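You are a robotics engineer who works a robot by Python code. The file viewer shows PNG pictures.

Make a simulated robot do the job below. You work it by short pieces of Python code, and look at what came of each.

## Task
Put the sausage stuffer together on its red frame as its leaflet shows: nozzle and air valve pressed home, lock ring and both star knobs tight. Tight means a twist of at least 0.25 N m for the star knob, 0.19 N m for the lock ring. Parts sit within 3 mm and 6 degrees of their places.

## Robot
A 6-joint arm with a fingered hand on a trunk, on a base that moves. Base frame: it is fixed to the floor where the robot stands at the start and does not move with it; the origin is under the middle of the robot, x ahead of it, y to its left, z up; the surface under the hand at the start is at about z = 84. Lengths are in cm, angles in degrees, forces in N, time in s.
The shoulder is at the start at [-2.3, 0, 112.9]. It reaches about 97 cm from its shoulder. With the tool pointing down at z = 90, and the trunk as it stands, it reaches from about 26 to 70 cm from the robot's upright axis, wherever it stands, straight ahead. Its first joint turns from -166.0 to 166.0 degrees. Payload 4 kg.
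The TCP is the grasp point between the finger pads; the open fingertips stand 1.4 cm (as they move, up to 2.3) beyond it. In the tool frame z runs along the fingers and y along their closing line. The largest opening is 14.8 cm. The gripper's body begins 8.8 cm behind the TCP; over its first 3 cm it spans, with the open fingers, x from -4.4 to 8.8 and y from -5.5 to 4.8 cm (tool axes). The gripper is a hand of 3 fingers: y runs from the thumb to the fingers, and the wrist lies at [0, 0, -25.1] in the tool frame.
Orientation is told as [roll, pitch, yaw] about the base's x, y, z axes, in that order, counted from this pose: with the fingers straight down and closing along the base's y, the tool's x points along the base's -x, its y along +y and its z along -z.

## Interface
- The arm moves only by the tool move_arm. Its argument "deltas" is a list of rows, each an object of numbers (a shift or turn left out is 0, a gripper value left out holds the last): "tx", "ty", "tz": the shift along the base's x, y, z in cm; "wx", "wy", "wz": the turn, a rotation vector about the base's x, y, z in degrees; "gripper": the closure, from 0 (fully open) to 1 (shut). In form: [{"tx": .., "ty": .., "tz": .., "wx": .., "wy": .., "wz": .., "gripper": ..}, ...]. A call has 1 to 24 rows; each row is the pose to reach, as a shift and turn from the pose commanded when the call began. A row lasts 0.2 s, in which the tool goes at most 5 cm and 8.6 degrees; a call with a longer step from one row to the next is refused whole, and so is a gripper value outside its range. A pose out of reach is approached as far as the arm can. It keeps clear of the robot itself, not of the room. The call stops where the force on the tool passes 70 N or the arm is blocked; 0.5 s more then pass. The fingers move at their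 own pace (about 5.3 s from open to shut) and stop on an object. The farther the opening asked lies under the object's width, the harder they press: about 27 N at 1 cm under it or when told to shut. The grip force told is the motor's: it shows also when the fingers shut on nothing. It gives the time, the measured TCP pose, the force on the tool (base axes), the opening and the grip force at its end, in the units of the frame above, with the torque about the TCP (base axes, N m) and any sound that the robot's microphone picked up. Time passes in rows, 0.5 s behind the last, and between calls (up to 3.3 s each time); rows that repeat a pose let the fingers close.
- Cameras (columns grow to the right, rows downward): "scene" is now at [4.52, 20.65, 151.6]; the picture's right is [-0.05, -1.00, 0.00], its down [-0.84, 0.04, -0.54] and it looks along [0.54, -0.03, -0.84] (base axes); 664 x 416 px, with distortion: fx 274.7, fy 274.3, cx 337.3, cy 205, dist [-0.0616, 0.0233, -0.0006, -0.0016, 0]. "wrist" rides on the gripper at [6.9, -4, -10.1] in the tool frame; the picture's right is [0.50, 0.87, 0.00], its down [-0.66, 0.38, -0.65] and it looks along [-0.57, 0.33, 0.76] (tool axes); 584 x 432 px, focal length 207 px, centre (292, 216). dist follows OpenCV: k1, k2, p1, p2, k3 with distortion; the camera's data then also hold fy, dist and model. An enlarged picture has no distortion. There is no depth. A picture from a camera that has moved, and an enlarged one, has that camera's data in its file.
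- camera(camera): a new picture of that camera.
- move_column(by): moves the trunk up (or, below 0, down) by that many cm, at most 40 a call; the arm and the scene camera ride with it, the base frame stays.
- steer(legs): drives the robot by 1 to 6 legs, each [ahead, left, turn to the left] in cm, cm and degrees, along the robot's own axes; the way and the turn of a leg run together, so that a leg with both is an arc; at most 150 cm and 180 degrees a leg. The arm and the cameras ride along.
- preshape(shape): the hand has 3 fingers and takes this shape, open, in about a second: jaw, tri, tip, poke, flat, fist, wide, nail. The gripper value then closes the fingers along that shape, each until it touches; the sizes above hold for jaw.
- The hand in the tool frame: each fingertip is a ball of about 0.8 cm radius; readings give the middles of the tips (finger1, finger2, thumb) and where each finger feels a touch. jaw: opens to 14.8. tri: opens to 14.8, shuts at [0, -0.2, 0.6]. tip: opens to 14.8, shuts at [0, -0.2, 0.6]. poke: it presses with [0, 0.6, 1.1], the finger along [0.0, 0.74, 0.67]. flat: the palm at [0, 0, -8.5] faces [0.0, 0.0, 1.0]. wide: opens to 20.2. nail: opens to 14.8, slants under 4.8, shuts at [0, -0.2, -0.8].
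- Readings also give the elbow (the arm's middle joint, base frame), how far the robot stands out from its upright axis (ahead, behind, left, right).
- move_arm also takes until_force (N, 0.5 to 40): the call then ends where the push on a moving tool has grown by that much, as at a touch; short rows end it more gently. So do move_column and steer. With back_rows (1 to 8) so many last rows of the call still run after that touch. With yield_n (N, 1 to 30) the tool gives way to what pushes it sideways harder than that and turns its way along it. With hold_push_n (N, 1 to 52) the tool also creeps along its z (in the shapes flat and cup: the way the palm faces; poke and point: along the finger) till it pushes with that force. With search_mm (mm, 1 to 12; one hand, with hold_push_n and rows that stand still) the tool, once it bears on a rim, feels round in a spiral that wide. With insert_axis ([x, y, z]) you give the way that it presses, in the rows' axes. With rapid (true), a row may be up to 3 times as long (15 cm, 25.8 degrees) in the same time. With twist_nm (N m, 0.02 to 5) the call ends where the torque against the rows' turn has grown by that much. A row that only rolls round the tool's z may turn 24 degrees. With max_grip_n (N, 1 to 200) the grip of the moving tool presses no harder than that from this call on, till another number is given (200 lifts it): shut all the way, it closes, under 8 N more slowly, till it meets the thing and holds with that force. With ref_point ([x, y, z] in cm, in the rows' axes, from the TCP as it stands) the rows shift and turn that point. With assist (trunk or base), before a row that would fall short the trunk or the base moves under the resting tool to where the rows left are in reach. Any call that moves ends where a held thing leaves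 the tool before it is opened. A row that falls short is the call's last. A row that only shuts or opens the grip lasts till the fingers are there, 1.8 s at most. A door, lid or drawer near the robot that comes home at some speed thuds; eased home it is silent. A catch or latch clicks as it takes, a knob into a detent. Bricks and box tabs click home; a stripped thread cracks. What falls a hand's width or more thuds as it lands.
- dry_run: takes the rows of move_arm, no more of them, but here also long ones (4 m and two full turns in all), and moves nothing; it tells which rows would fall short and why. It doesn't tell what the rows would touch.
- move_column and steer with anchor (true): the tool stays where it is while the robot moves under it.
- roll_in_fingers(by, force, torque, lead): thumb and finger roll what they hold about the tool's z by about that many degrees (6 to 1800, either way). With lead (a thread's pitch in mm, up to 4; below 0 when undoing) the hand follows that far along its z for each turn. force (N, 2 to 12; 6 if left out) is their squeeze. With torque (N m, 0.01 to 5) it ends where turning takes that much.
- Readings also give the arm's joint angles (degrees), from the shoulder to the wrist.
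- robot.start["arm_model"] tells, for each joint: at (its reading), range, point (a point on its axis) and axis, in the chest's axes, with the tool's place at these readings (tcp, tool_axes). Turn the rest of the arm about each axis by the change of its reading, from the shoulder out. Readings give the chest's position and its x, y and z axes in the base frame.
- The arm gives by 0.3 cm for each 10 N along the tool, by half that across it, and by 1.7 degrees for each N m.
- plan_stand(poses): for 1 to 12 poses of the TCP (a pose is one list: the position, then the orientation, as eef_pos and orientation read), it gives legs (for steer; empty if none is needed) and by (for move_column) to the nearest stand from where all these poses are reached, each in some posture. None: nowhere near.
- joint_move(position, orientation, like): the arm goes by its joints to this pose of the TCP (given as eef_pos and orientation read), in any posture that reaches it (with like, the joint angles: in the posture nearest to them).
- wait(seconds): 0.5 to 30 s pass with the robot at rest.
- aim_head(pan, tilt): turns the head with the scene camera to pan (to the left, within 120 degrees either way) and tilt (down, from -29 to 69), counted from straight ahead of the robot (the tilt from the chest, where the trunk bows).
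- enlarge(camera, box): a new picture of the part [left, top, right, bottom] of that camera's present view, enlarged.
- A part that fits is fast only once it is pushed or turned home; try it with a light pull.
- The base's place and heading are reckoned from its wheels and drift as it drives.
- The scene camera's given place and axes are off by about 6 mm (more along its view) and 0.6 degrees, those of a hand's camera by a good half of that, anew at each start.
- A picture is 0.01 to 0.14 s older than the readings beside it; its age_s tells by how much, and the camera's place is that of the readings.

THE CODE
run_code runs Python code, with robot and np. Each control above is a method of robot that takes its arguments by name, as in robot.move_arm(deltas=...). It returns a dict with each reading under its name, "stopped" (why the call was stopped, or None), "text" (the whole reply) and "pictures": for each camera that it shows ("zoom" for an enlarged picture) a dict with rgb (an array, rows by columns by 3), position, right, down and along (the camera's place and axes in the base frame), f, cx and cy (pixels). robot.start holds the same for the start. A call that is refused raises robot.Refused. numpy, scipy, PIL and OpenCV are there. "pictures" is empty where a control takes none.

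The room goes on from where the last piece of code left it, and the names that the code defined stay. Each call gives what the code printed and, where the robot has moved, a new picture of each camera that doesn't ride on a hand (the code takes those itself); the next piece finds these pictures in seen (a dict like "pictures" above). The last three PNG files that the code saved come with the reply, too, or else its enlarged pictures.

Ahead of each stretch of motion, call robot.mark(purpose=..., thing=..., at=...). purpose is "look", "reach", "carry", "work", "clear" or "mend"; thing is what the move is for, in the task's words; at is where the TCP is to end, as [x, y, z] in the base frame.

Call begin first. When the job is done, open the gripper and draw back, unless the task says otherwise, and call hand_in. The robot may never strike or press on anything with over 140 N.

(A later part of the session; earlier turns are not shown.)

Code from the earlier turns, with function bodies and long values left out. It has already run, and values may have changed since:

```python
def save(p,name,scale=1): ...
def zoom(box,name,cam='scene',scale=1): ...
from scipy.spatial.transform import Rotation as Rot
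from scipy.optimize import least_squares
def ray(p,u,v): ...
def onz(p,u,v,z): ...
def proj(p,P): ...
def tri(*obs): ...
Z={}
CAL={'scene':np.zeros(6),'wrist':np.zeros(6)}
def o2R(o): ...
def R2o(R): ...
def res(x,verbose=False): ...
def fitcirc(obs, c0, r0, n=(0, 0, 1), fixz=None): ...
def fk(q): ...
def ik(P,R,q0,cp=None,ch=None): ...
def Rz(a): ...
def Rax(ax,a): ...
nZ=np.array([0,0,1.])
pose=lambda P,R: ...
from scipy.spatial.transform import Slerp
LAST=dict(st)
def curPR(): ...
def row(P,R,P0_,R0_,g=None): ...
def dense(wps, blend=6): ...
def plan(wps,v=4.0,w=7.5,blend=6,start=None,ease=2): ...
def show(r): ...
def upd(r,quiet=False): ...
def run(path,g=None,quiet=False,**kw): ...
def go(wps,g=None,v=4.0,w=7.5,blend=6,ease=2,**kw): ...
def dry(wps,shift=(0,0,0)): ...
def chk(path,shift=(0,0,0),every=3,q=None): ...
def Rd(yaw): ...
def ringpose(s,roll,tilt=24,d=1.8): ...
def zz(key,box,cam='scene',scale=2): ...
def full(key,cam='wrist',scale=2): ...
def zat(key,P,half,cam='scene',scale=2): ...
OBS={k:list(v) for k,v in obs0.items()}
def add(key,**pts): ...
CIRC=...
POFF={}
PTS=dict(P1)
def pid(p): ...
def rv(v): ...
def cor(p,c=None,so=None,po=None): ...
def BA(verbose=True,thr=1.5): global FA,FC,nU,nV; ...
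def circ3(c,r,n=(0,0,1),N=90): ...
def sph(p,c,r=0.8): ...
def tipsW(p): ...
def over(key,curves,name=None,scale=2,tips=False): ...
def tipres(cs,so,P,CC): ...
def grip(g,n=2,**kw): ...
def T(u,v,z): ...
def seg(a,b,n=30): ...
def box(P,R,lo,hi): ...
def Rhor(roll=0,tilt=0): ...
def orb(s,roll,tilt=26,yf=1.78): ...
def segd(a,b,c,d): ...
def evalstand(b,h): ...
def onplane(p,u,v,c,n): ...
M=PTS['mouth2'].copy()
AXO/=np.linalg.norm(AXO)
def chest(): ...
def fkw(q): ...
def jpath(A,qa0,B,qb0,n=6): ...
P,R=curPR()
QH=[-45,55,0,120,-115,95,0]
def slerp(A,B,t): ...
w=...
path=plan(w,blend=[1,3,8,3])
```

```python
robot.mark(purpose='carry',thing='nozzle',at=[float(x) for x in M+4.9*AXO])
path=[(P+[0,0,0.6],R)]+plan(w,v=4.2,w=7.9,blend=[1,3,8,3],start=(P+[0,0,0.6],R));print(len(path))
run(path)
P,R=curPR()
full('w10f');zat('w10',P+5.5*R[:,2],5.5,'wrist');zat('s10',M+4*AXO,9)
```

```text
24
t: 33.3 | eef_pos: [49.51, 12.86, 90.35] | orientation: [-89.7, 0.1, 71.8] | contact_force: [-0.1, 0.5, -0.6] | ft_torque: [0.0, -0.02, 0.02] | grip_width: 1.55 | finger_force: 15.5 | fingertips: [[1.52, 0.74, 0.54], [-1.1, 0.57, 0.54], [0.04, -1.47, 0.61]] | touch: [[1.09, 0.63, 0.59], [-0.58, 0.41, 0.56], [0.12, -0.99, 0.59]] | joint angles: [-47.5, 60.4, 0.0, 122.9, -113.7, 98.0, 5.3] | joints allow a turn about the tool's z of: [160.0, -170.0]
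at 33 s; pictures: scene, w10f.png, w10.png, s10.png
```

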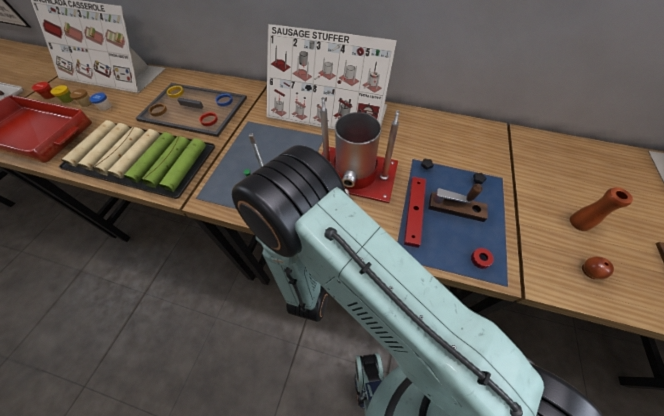

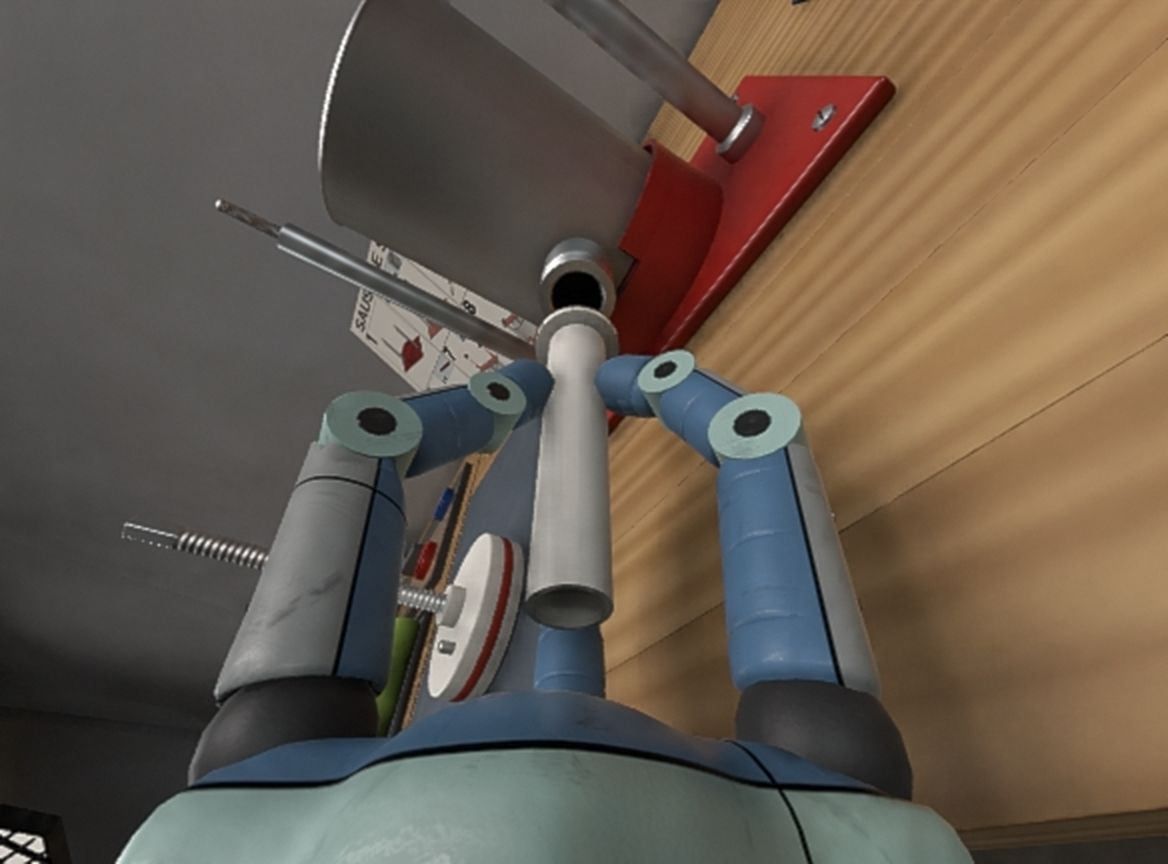

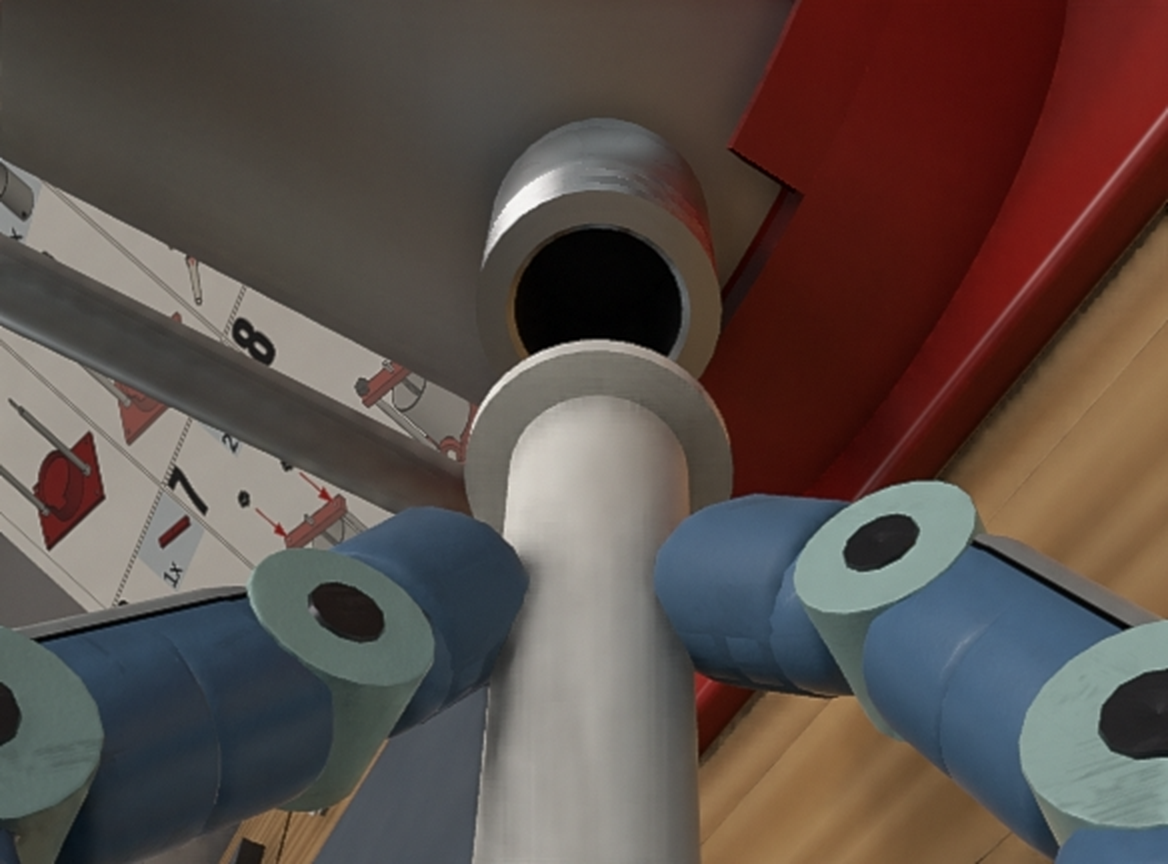

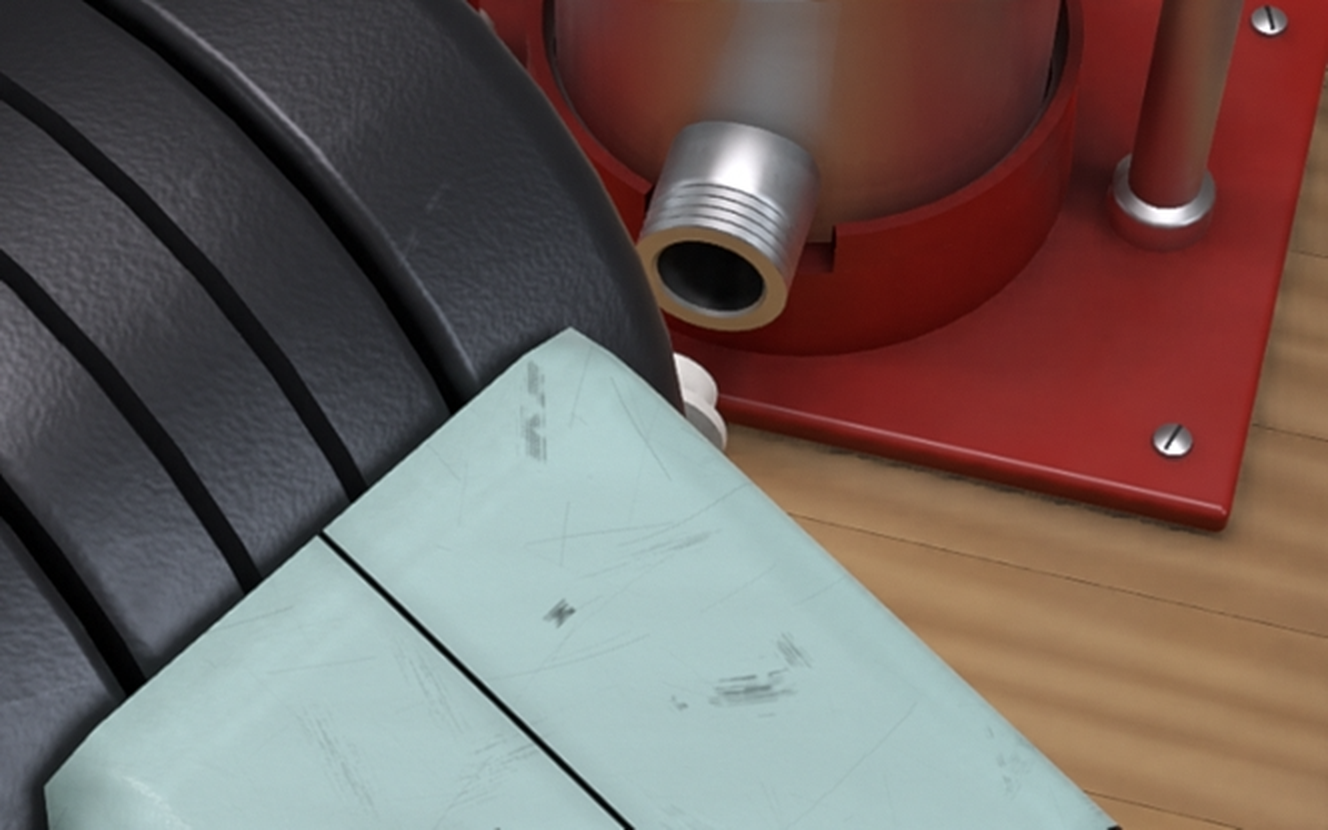

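```python
add('w10f',screwFR=(824,118),studL=(219,204),shoulderL=(282,237),rodtop=(124,531),stem=(441,646))
add('w10',mouth2=(599.5,306));add('s10',mouth2=(711,277),screwFR=(1173,439),screwBR=(1269,19))
BA(False);print(PTS['mouth2'],POFF[pid(Z['w10'])])
def cres(key,pts,c,r,n):
    p=cor(Z[key]);uv=proj(p,circ3(c,r,n,361));out=[]
    for q in np.array(pts,float)/2:
        i=min(np.argmin(((uv-q)**2).sum(1)),359);t=uv[i+1]-uv[i];t/=np.linalg.norm(t);out.append(t[0]*(q-uv[i])[1]-t[1]*(q-uv[i])[0])
    return np.array(out)
def fitaxis(obs,c0,n0,prior=None,fixn=False):
    # obs: (key,pts,offset along n,radius)
    n0=np.array(n0,float);a=np.cross(n0,[.3,.5,.8]);a/=np.linalg.norm(a);b=np.cross(n0,a)
    def un(x):
        n=n0+(0 if fixn else x[3]*a+x[4]*b);return x[:3],n/np.linalg.norm(n)
    def f(x):
        c,n=un(x);return np.concatenate([cres(k,pts,c+o*n,r,n) for k,pts,o,r in obs]+[x[3:]*1e-3]+([np.atleast_1d(prior(c,n))] if prior else []))
    s=least_squares(f,np.r_[c0,0,0],diff_step=None,loss='soft_l1');print('res',np.round(s.fun,1));return un(s.x)
# nozzle as it stood in the block (checks the radii), then now
P9,R9=Z['w9']['eef']
c,n=fitaxis([('w9',[(514,298),(677,298),(596,229)],0,1.665),('w9',[(504,813),(670,813),(587,774),(587,855)],10.65,.875),('s9',[(567,475),(716,508),(660,549)],0,1.665)],[50,-26.4,86.6],nZ)
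print(c,n,R9.T@(c-P9),R9.T@n)
P,R=curPR()
g0=P+R@[0.15,-0.04,0.57]
c,n=fitaxis([('w10',[(465,470),(733,470),(598,349)],0,1.665),('w10f',[(526,606),(613,606),(570,584),(570,629)],10.65,.875),('s10',[(721,440),(700,409)],0,1.665)],P+4.6*R[:,2],-R[:,2])
print(c,n,R.T@(c-P),R.T@n)
mm,_=fitaxis([('w10',[(477,305),(723,305),(600,190)],0,1.76),('w10',[(511,305),(688,305),(600,224)],0,1.26),('s10',[(787,285),(724,331),(697,226)],0,1.76)],M,AXO,fixn=True);print(mm,R.T@(mm-P),R.T@AXO)
over('w10',[circ3(c,1.665,n),circ3(mm,1.76,AXO),circ3(mm,1.26,AXO)]);over('s10',[circ3(c,1.665,n),circ3(c-1.5*n,1.15,n),circ3(mm,1.76,AXO)])
```

```text
big s1_right blkFL [-1.564 -0.506]
   big w10 mouth2 [-0.27   1.581]
   big w10f screwFR [ 0.19  -2.071]
   big w10f rodtop [ 1.272 -3.729]
   big w1_plate matR_BL [1.518 0.176]
   big w1_right blkFL [ 0.48  -1.663]
   big w6z valve [-0.627  1.94 ]
   big w_cyl studL [0.668 1.879]
   big w_cyl shoulderR [0.403 1.574]
cost 57.268323295674065 
scene [-0.211 -0.551  0.145  0.278 -0.243  0.126] [0.07  0.071 0.077 0.103 0.093 0.1  ] 
wrist [ 0.294  0.235 -0.379  0.396 -0.005 -0.007] [0.06  0.07  0.08  0.044 0.037 0.06 ] 
stands {2: array([0., 0., 0.]), 0: array([0.139, 0.368, 0.3  ]), 1: array([ 0.036, -0.012,  0.205])}
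cylrim [79.017 32.088 98.976  6.092]
cupin [66.315  7.015 89.199  6.292]
rim6 [ 66.426   7.016 102.706   6.101]
FC [66.358  7.006  0.   ] FA -18.24190028599982
[57.858  9.817 90.257] [ 0.016  0.044  0.023  0.015 -0.005  0.001]
res [-0.3  0.6 -0.6 -0.9 -1.   0.3 -0.  -0.3  1.1  0.1  0.  -0. ]
[ 50.104 -26.286  86.637] [-0.     0.012  1.   ] [-0.012  0.211  4.522] [ 0.004  0.004 -1.   ]
res [-0.4 -0.4  0.4 -0.4 -0.4  0.1 -0.  -0.2 -1.  -0.   0. ]
[53.969 11.458 90.015] [-0.955  0.295  0.017] [-0.062  0.31   4.676] [ 0.019 -0.012 -1.   ]
res [ 0.8  1.  -1.3  1.1  0.8  0.2  1.1  0.8  1.6  0.   0. ]
[57.785  9.847 90.239] [0.278 0.066 8.802] [-0.005  0.005 -1.   ]
at 33 s; pictures: w10_o.png, s10_o.png
```

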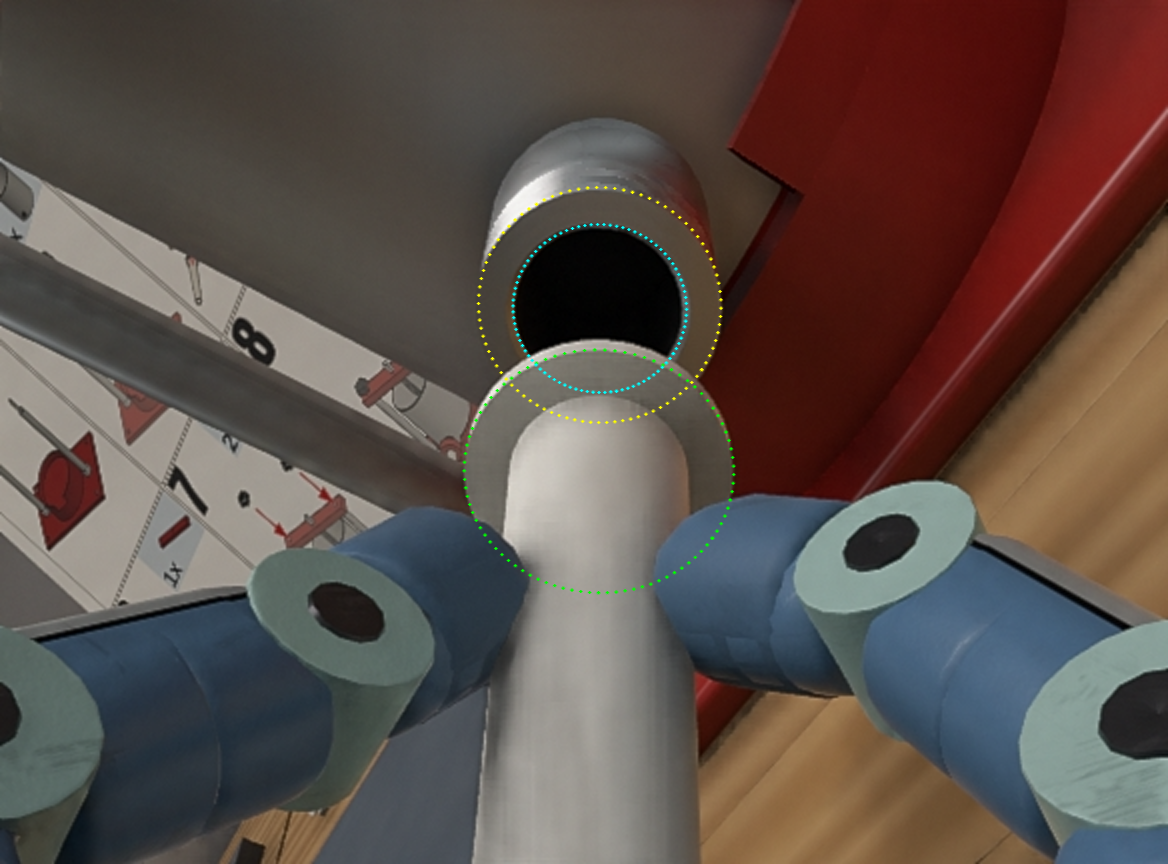

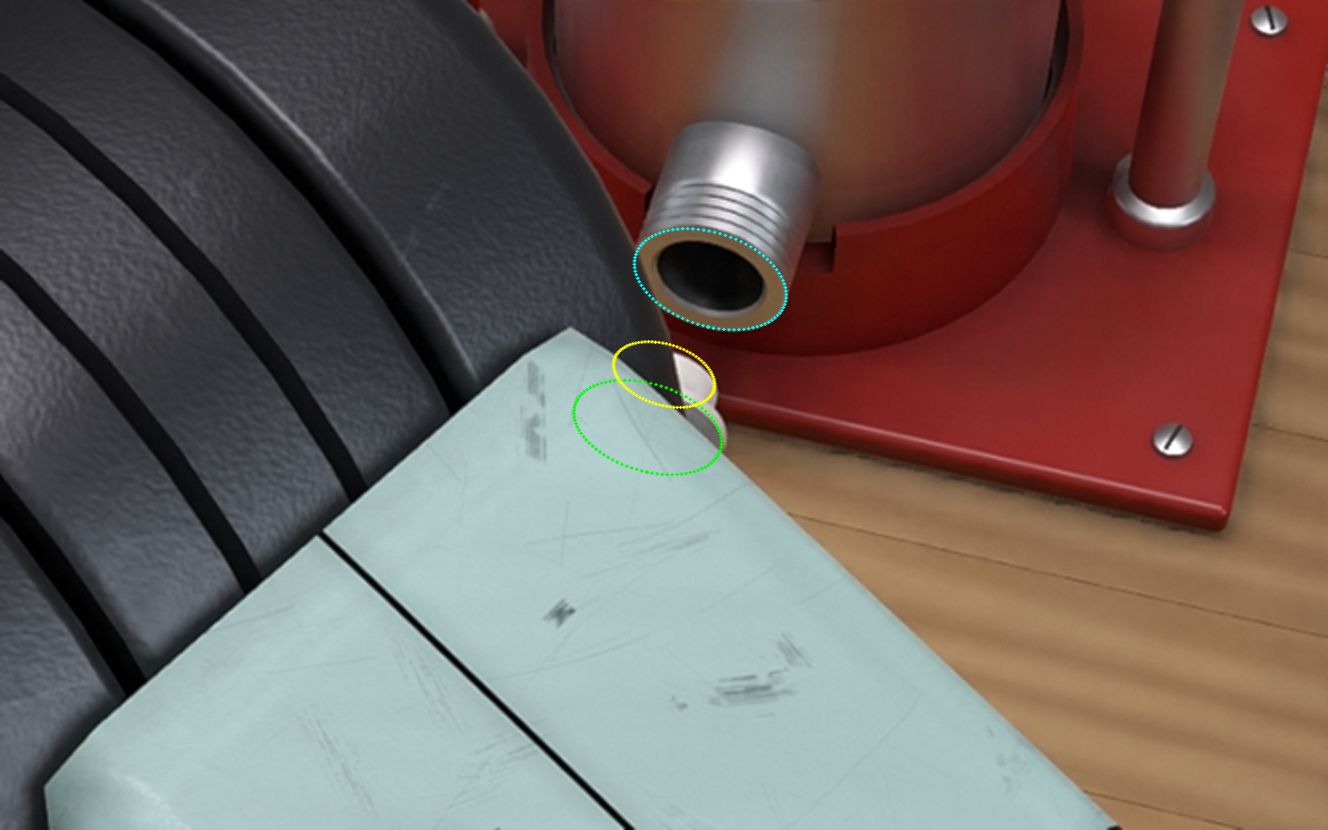

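```python
def toolpt(key,u,v,z):
    p=cor(Z[key],so=np.zeros(3),po=np.zeros(6));P_,R_=Z[key]['eef'];return R_.T@(onplane(p,u/2,v/2,P_+z*R_[:,2],R_[:,2])-P_)
print(toolpt('w9',587,813,-6.13),toolpt('w10f',569.5,606,-6.13))
print(toolpt('w9',596,229,4.52),toolpt('w10',599,349,4.52))
print(toolpt('w9',514,298,4.52),toolpt('w9',677,298,4.52),toolpt('w10',465,470,4.52),toolpt('w10',733,470,4.52))
```

```text
[ 0.123  0.199 -6.13 ] [ 0.466 -0.02  -6.13 ]
[ 1.425 -0.585  4.52 ] [ 1.444 -0.584  4.52 ]
[-0.703 -1.289  4.52 ] [0.982 1.575 4.52 ] [-0.728 -1.224  4.52 ] [0.927 1.594 4.52 ]
at 33 s; pictures: none, as the robot has not moved
```

```python
def align(a,b):
    a=np.array(a,float)/np.linalg.norm(a);b=np.array(b,float)/np.linalg.norm(b);v=np.cross(a,b);s=np.linalg.norm(v)
    return np.eye(3) if s<1e-9 else Rot.from_rotvec(v/s*np.arctan2(s,a@b)).as_matrix()
M=(mm+PTS['mouth2'])/2;AXO=M-CIRC['rim6']['x'][:3];AXO[2]=0;AXO/=np.linalg.norm(AXO);print(M,AXO)
cT=R.T@(c-P);nT=R.T@n
Rn=slerp(R,align(n,AXO)@R,0.8)
go([(M+1.95*AXO-Rn@cT,Rn)],v=0.9)
P,R=curPR();zat('w11',P+5.5*R[:,2],4.5,'wrist');zat('s11',M+1*AXO,6)
c=P+R@cT;n=R@nT;print(c-M-((c-M)@AXO)*AXO,(c-M)@AXO)
over('w11',[circ3(c,1.665,n),circ3(M,1.76,AXO),circ3(M-3.1*AXO,1.76,AXO)])
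```

```text
[57.821  9.832 90.248] [-0.95   0.311  0.   ]
t: 34.8 | eef_pos: [51.58, 11.88, 90.49] | orientation: [-90.6, -0.2, 70.8] | contact_force: [0.5, 0.1, 0.0] | ft_torque: [-0.02, -0.02, -0.04] | grip_width: 1.55 | finger_force: 15.5 | fingertips: [[1.52, 0.74, 0.54], [-1.1, 0.57, 0.54], [0.04, -1.47, 0.61]] | touch: [[1.22, 0.55, 0.59], [-0.76, 0.32, 0.76], [0.12, -1.01, 0.54]] | joint angles: [-44.4, 60.4, 0.0, 121.1, -115.9, 98.2, 4.0] | joints allow a turn about the tool's z of: [160.0, -170.0]
[-0.006 -0.019 -0.019] 1.889751534978528
at 35 s; pictures: scene, w11.png, s11.png, w11_o.png
```

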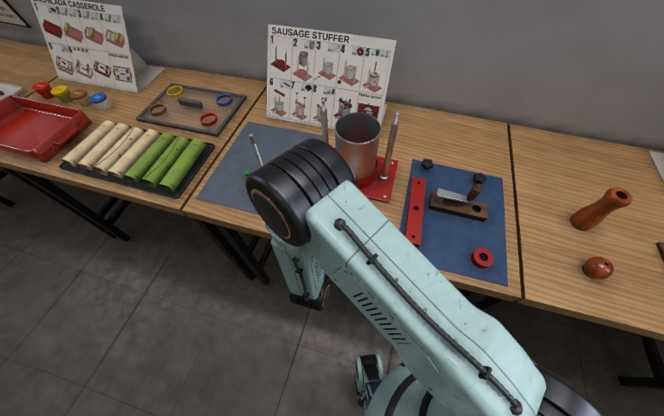

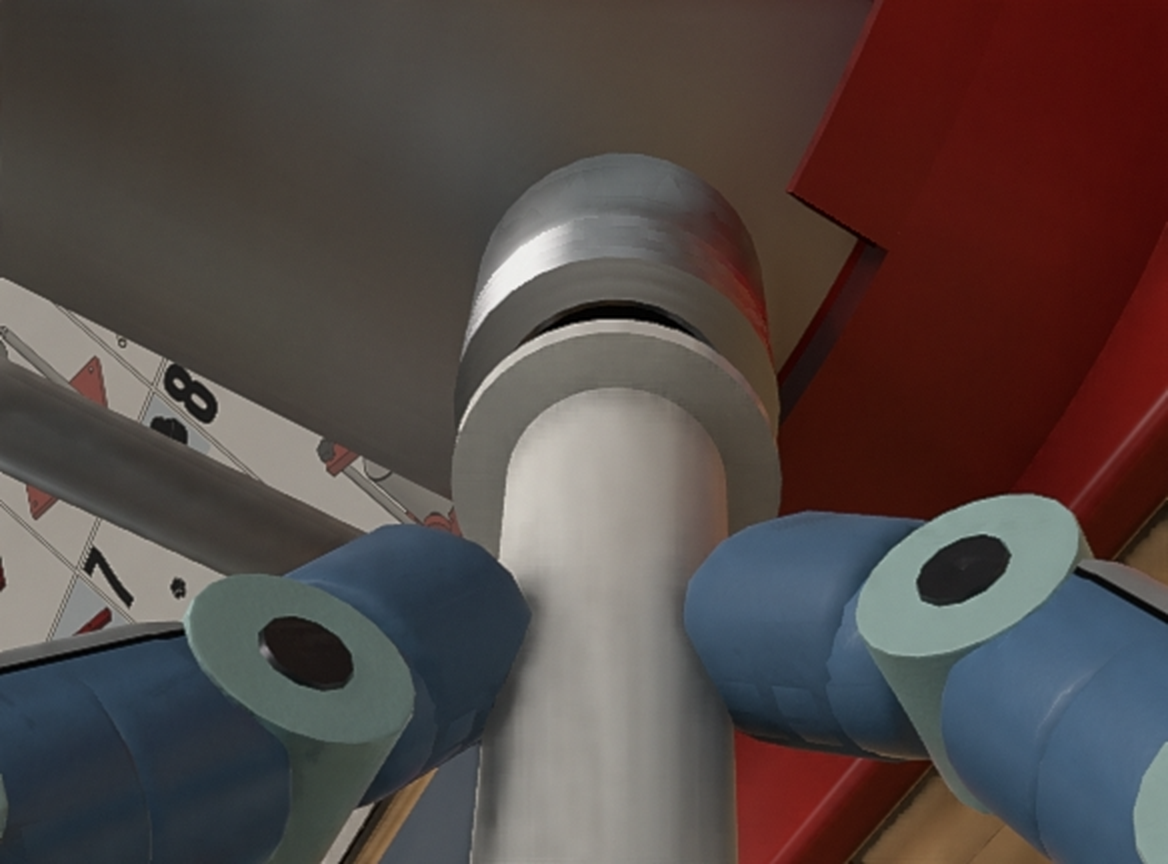

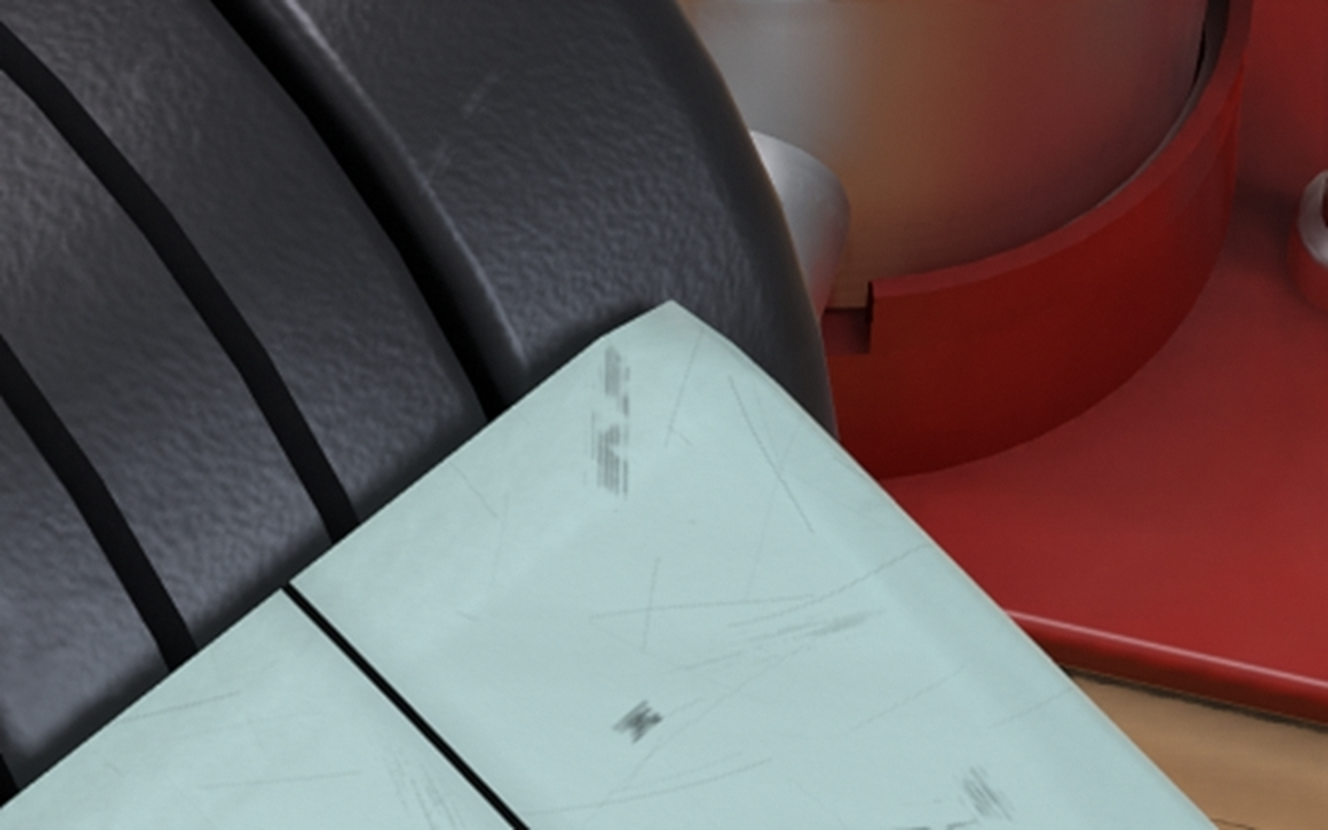

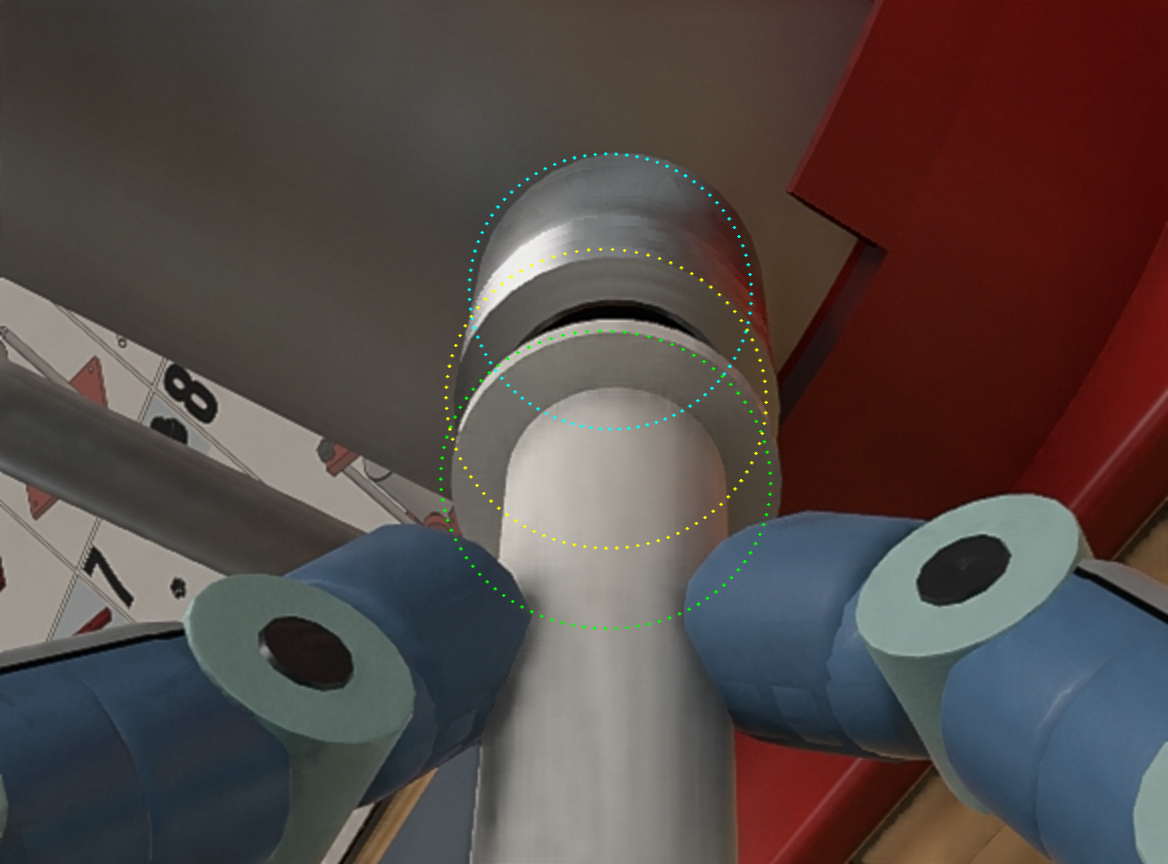

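```python
L=[]
for k,p in Z.items():
    if p['cam']=='wrist' and 'eef' in p:
        P_,R_=p['eef'];cor(p);L.append(np.r_[R_.T@(p['position']-P_),np.degrees(Rot.from_matrix(R_.T@p['_R']).as_rotvec())]);print(k,L[-1])
robot.mark(purpose='work',thing='nozzle',at=[float(x) for x in P-1.7*AXO])
def line(d,step=0.2,g=None,**kw):
    d=np.array(d,float);n=max(1,int(np.ceil(np.linalg.norm(d)/step)));I=np.eye(3)
    r=upd(robot.move_arm(deltas=[row(d*(i+1)/n,I,np.zeros(3),I,g) for i in range(n)],**kw));return r
line(-1.8*AXO,0.2,until_force=4)
P,R=curPR();c=P+R@cT;print(c-M-((c-M)@AXO)*AXO,(c-M)@AXO,R.T@LAST['contact_force'],R.T@LAST['ft_torque'])
zat('w12',P+5.5*R[:,2],4.5,'wrist')
```

```text
w1_plate [  6.943  -3.972 -10.2   -36.95  -21.417  57.193]
w1_right [  6.943  -3.972 -10.2   -36.95  -21.417  57.193]
w2_cyl [  6.963  -4.068 -10.078 -36.922 -21.367  57.282]
w2_full [  6.963  -4.068 -10.078 -36.922 -21.367  57.282]
w3 [  6.975  -3.947 -10.104 -36.898 -21.401  57.304]
w4 [  7.106  -3.918 -10.102 -36.985 -21.372  57.391]
w4z [  7.106  -3.918 -10.102 -36.985 -21.372  57.391]
w5z [  6.792  -4.256 -10.111 -36.971 -21.31   57.31 ]
w6z [  6.981  -4.138 -10.067 -36.976 -21.354  57.301]
w6o [  6.981  -4.138 -10.067 -36.976 -21.354  57.301]
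w8 [  6.849  -3.98  -10.002 -36.884 -21.293  57.275]
w9 [  6.921  -4.009  -9.982 -37.02  -21.304  57.351]
w10f [  6.936  -3.946  -9.922 -36.952 -21.401  57.393]
w10 [  6.936  -3.946  -9.922 -36.952 -21.401  57.393]
w11 [  6.99   -3.859 -10.006 -36.887 -21.197  57.404]
t: 37.1 | eef_pos: [53.39, 11.29, 90.26] | orientation: [-90.5, -0.1, 70.8] | contact_force: [-0.6, -0.7, -1.0] | ft_torque: [-0.02, 0.03, -0.04] | grip_width: 1.55 | finger_force: 22.7 | fingertips: [[1.38, 0.9, 0.54], [-1.1, 0.57, 0.54], [-0.03, -1.5, 0.51]] | touch: [[1.03, 0.61, 0.61], [-0.64, 0.4, 0.45], [0.15, -0.95, 0.47]] | joint angles: [-42.0, 60.1, 0.0, 119.8, -118.5, 97.5, 2.6] | joints allow a turn about the tool's z of: [170.0, -170.0] | heard: snap
[-0.006 -0.017 -0.257] -0.013509152913561109 [ 0.86   0.996 -0.345] [-0.022  0.04  -0.029]
at 37 s; pictures: scene, w12.png
```

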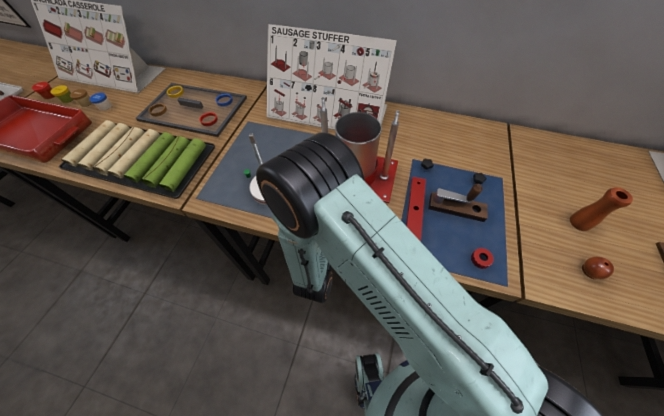

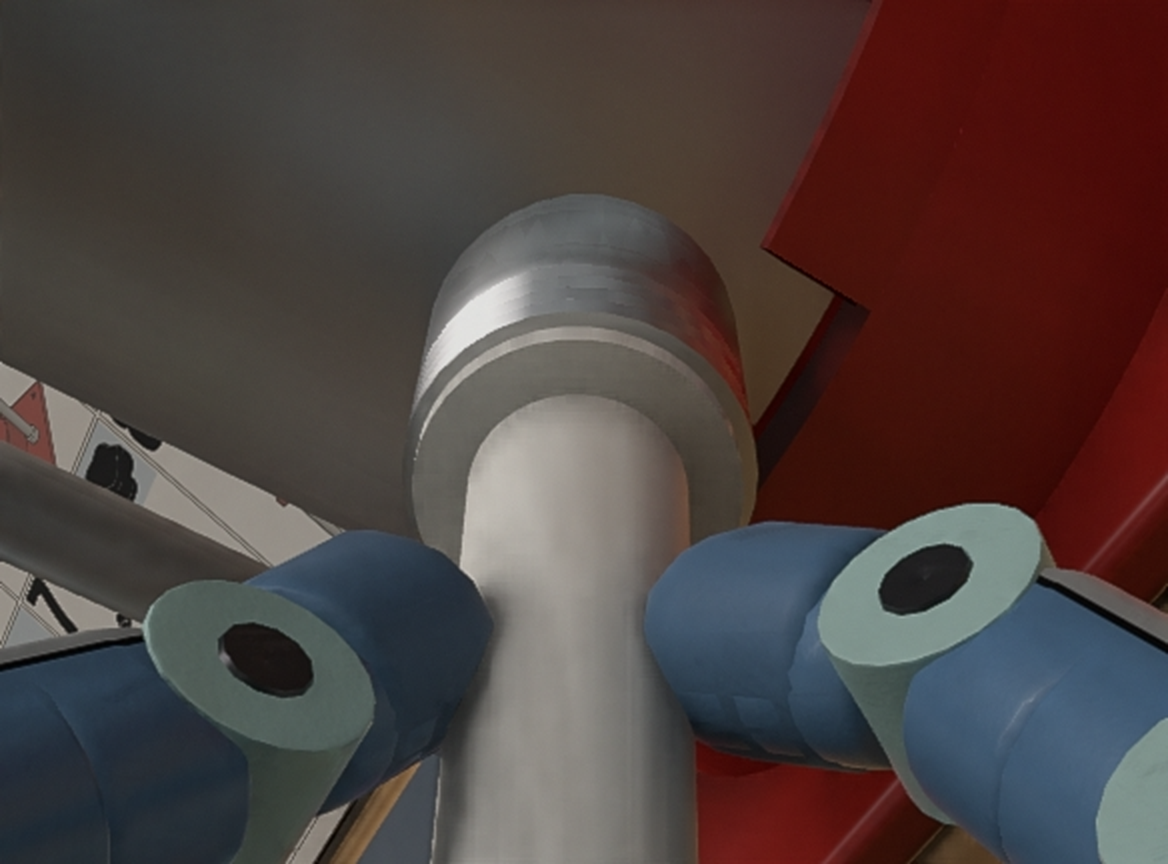

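```python
CT=np.median(np.unique(np.round(L,3),axis=0),axis=0);print(CT)
def tcam(key):
    p=dict(Z[key]);Rc=rv(CT[3:]);c=CAL['wrist'];p['position']=CT[:3]+Rc@c[3:];p['right'],p['down'],p['along']=(Rc@rv(c[:3])).T;return p
line(-0.6*AXO,0.1,until_force=10)
P,R=curPR();print((P+R@cT-M)@AXO,R.T@LAST['contact_force']);zat('w13',P+5.5*R[:,2],4.5,'wrist')
```

```text
[  6.953  -3.976 -10.072 -36.951 -21.361  57.307]
t: 39.2 | eef_pos: [53.36, 11.32, 90.51] | orientation: [-90.6, -0.1, 70.8] | contact_force: [-4.1, 1.1, -1.3] | ft_torque: [0.04, 0.01, 0.02] | grip_width: 1.58 | finger_force: 22.1 | fingertips: [[1.4, 0.93, 0.45], [-1.11, 0.72, 0.54], [-0.04, -1.46, 0.54]] | touch: [[1.05, 0.67, 0.47], [-0.71, 0.38, 0.5], [0.12, -0.93, 0.47]] | joint angles: [-41.9, 60.1, 0.0, 119.8, -118.6, 97.5, 2.5] | joints allow a turn about the tool's z of: [170.0, -170.0] | stopped in row 7: the force on the tool changed by as much as was asked; the commanded pose now lies on the row's line, as far along as the tool got
0.023871192802042827 [ 0.312  1.255 -4.247]
at 39 s; pictures: scene, w13.png
```

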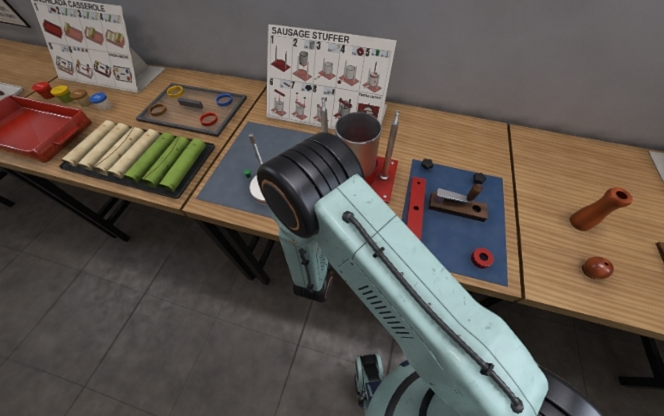

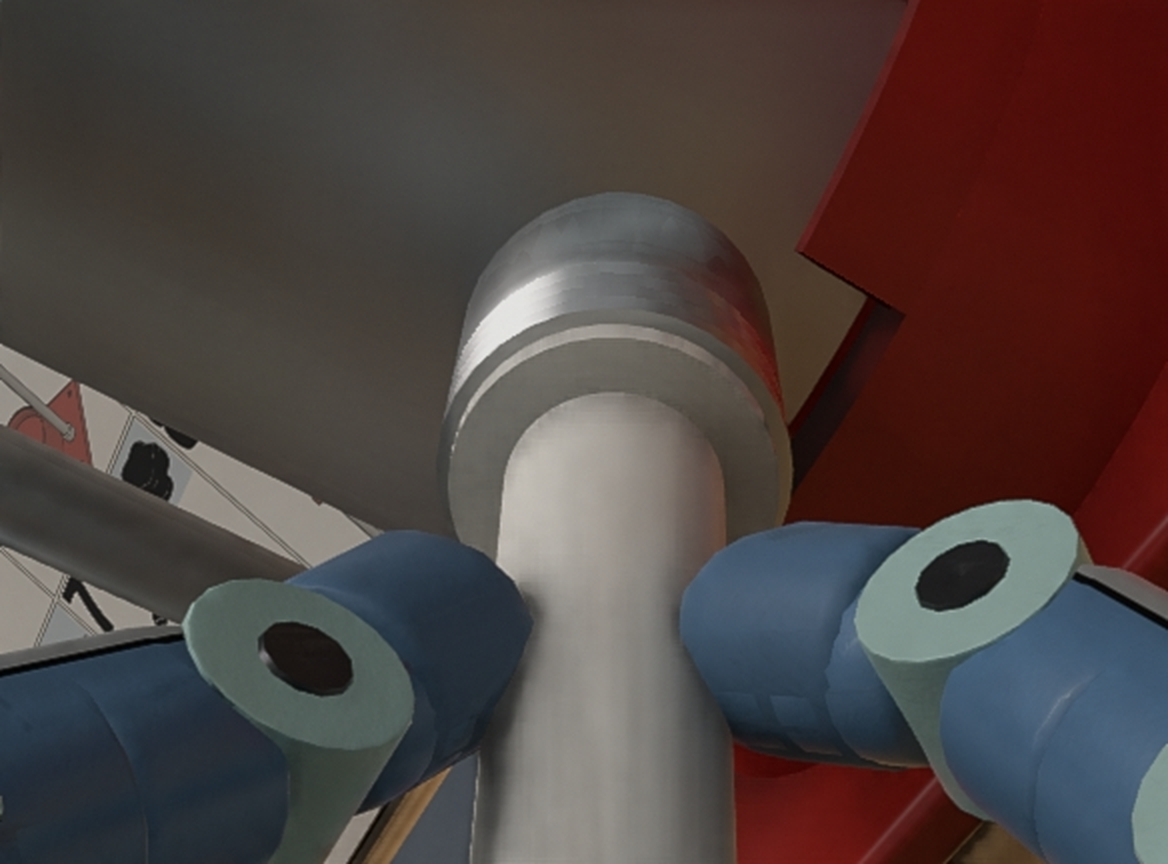

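```python
line(0.5*AXO,0.13)
P,R=curPR();print((P+R@cT-M)@AXO,R.T@LAST['contact_force']);zat('w14',P+5.5*R[:,2],4.5,'wrist');zat('s14',T(0,0,100),9)
c6=CIRC['rim6']['x'];over('s14',[circ3(c6[:3],c6[3]),PTS['studR'],PTS['screwBR']])
```

```text
t: 40.5 | eef_pos: [53.12, 11.21, 90.4] | orientation: [-90.6, -0.1, 70.8] | contact_force: [4.5, -0.6, -2.0] | ft_torque: [-0.02, -0.01, 0.06] | grip_width: 1.55 | finger_force: 22.3 | fingertips: [[1.4, 0.93, 0.45], [-1.11, 0.72, 0.54], [-0.04, -1.46, 0.54]] | touch: [[0.98, 0.49, 0.64], [-0.75, 0.42, 0.5], [0.09, -0.97, 0.55]] | joint angles: [-42.2, 60.2, 0.0, 120.1, -118.2, 97.7, 2.9] | joints allow a turn about the tool's z of: [170.0, -170.0]
0.217753490506157 [-0.91   2.048  4.426]
at 40 s; pictures: scene, w14.png, s14.png, s14_o.png
```

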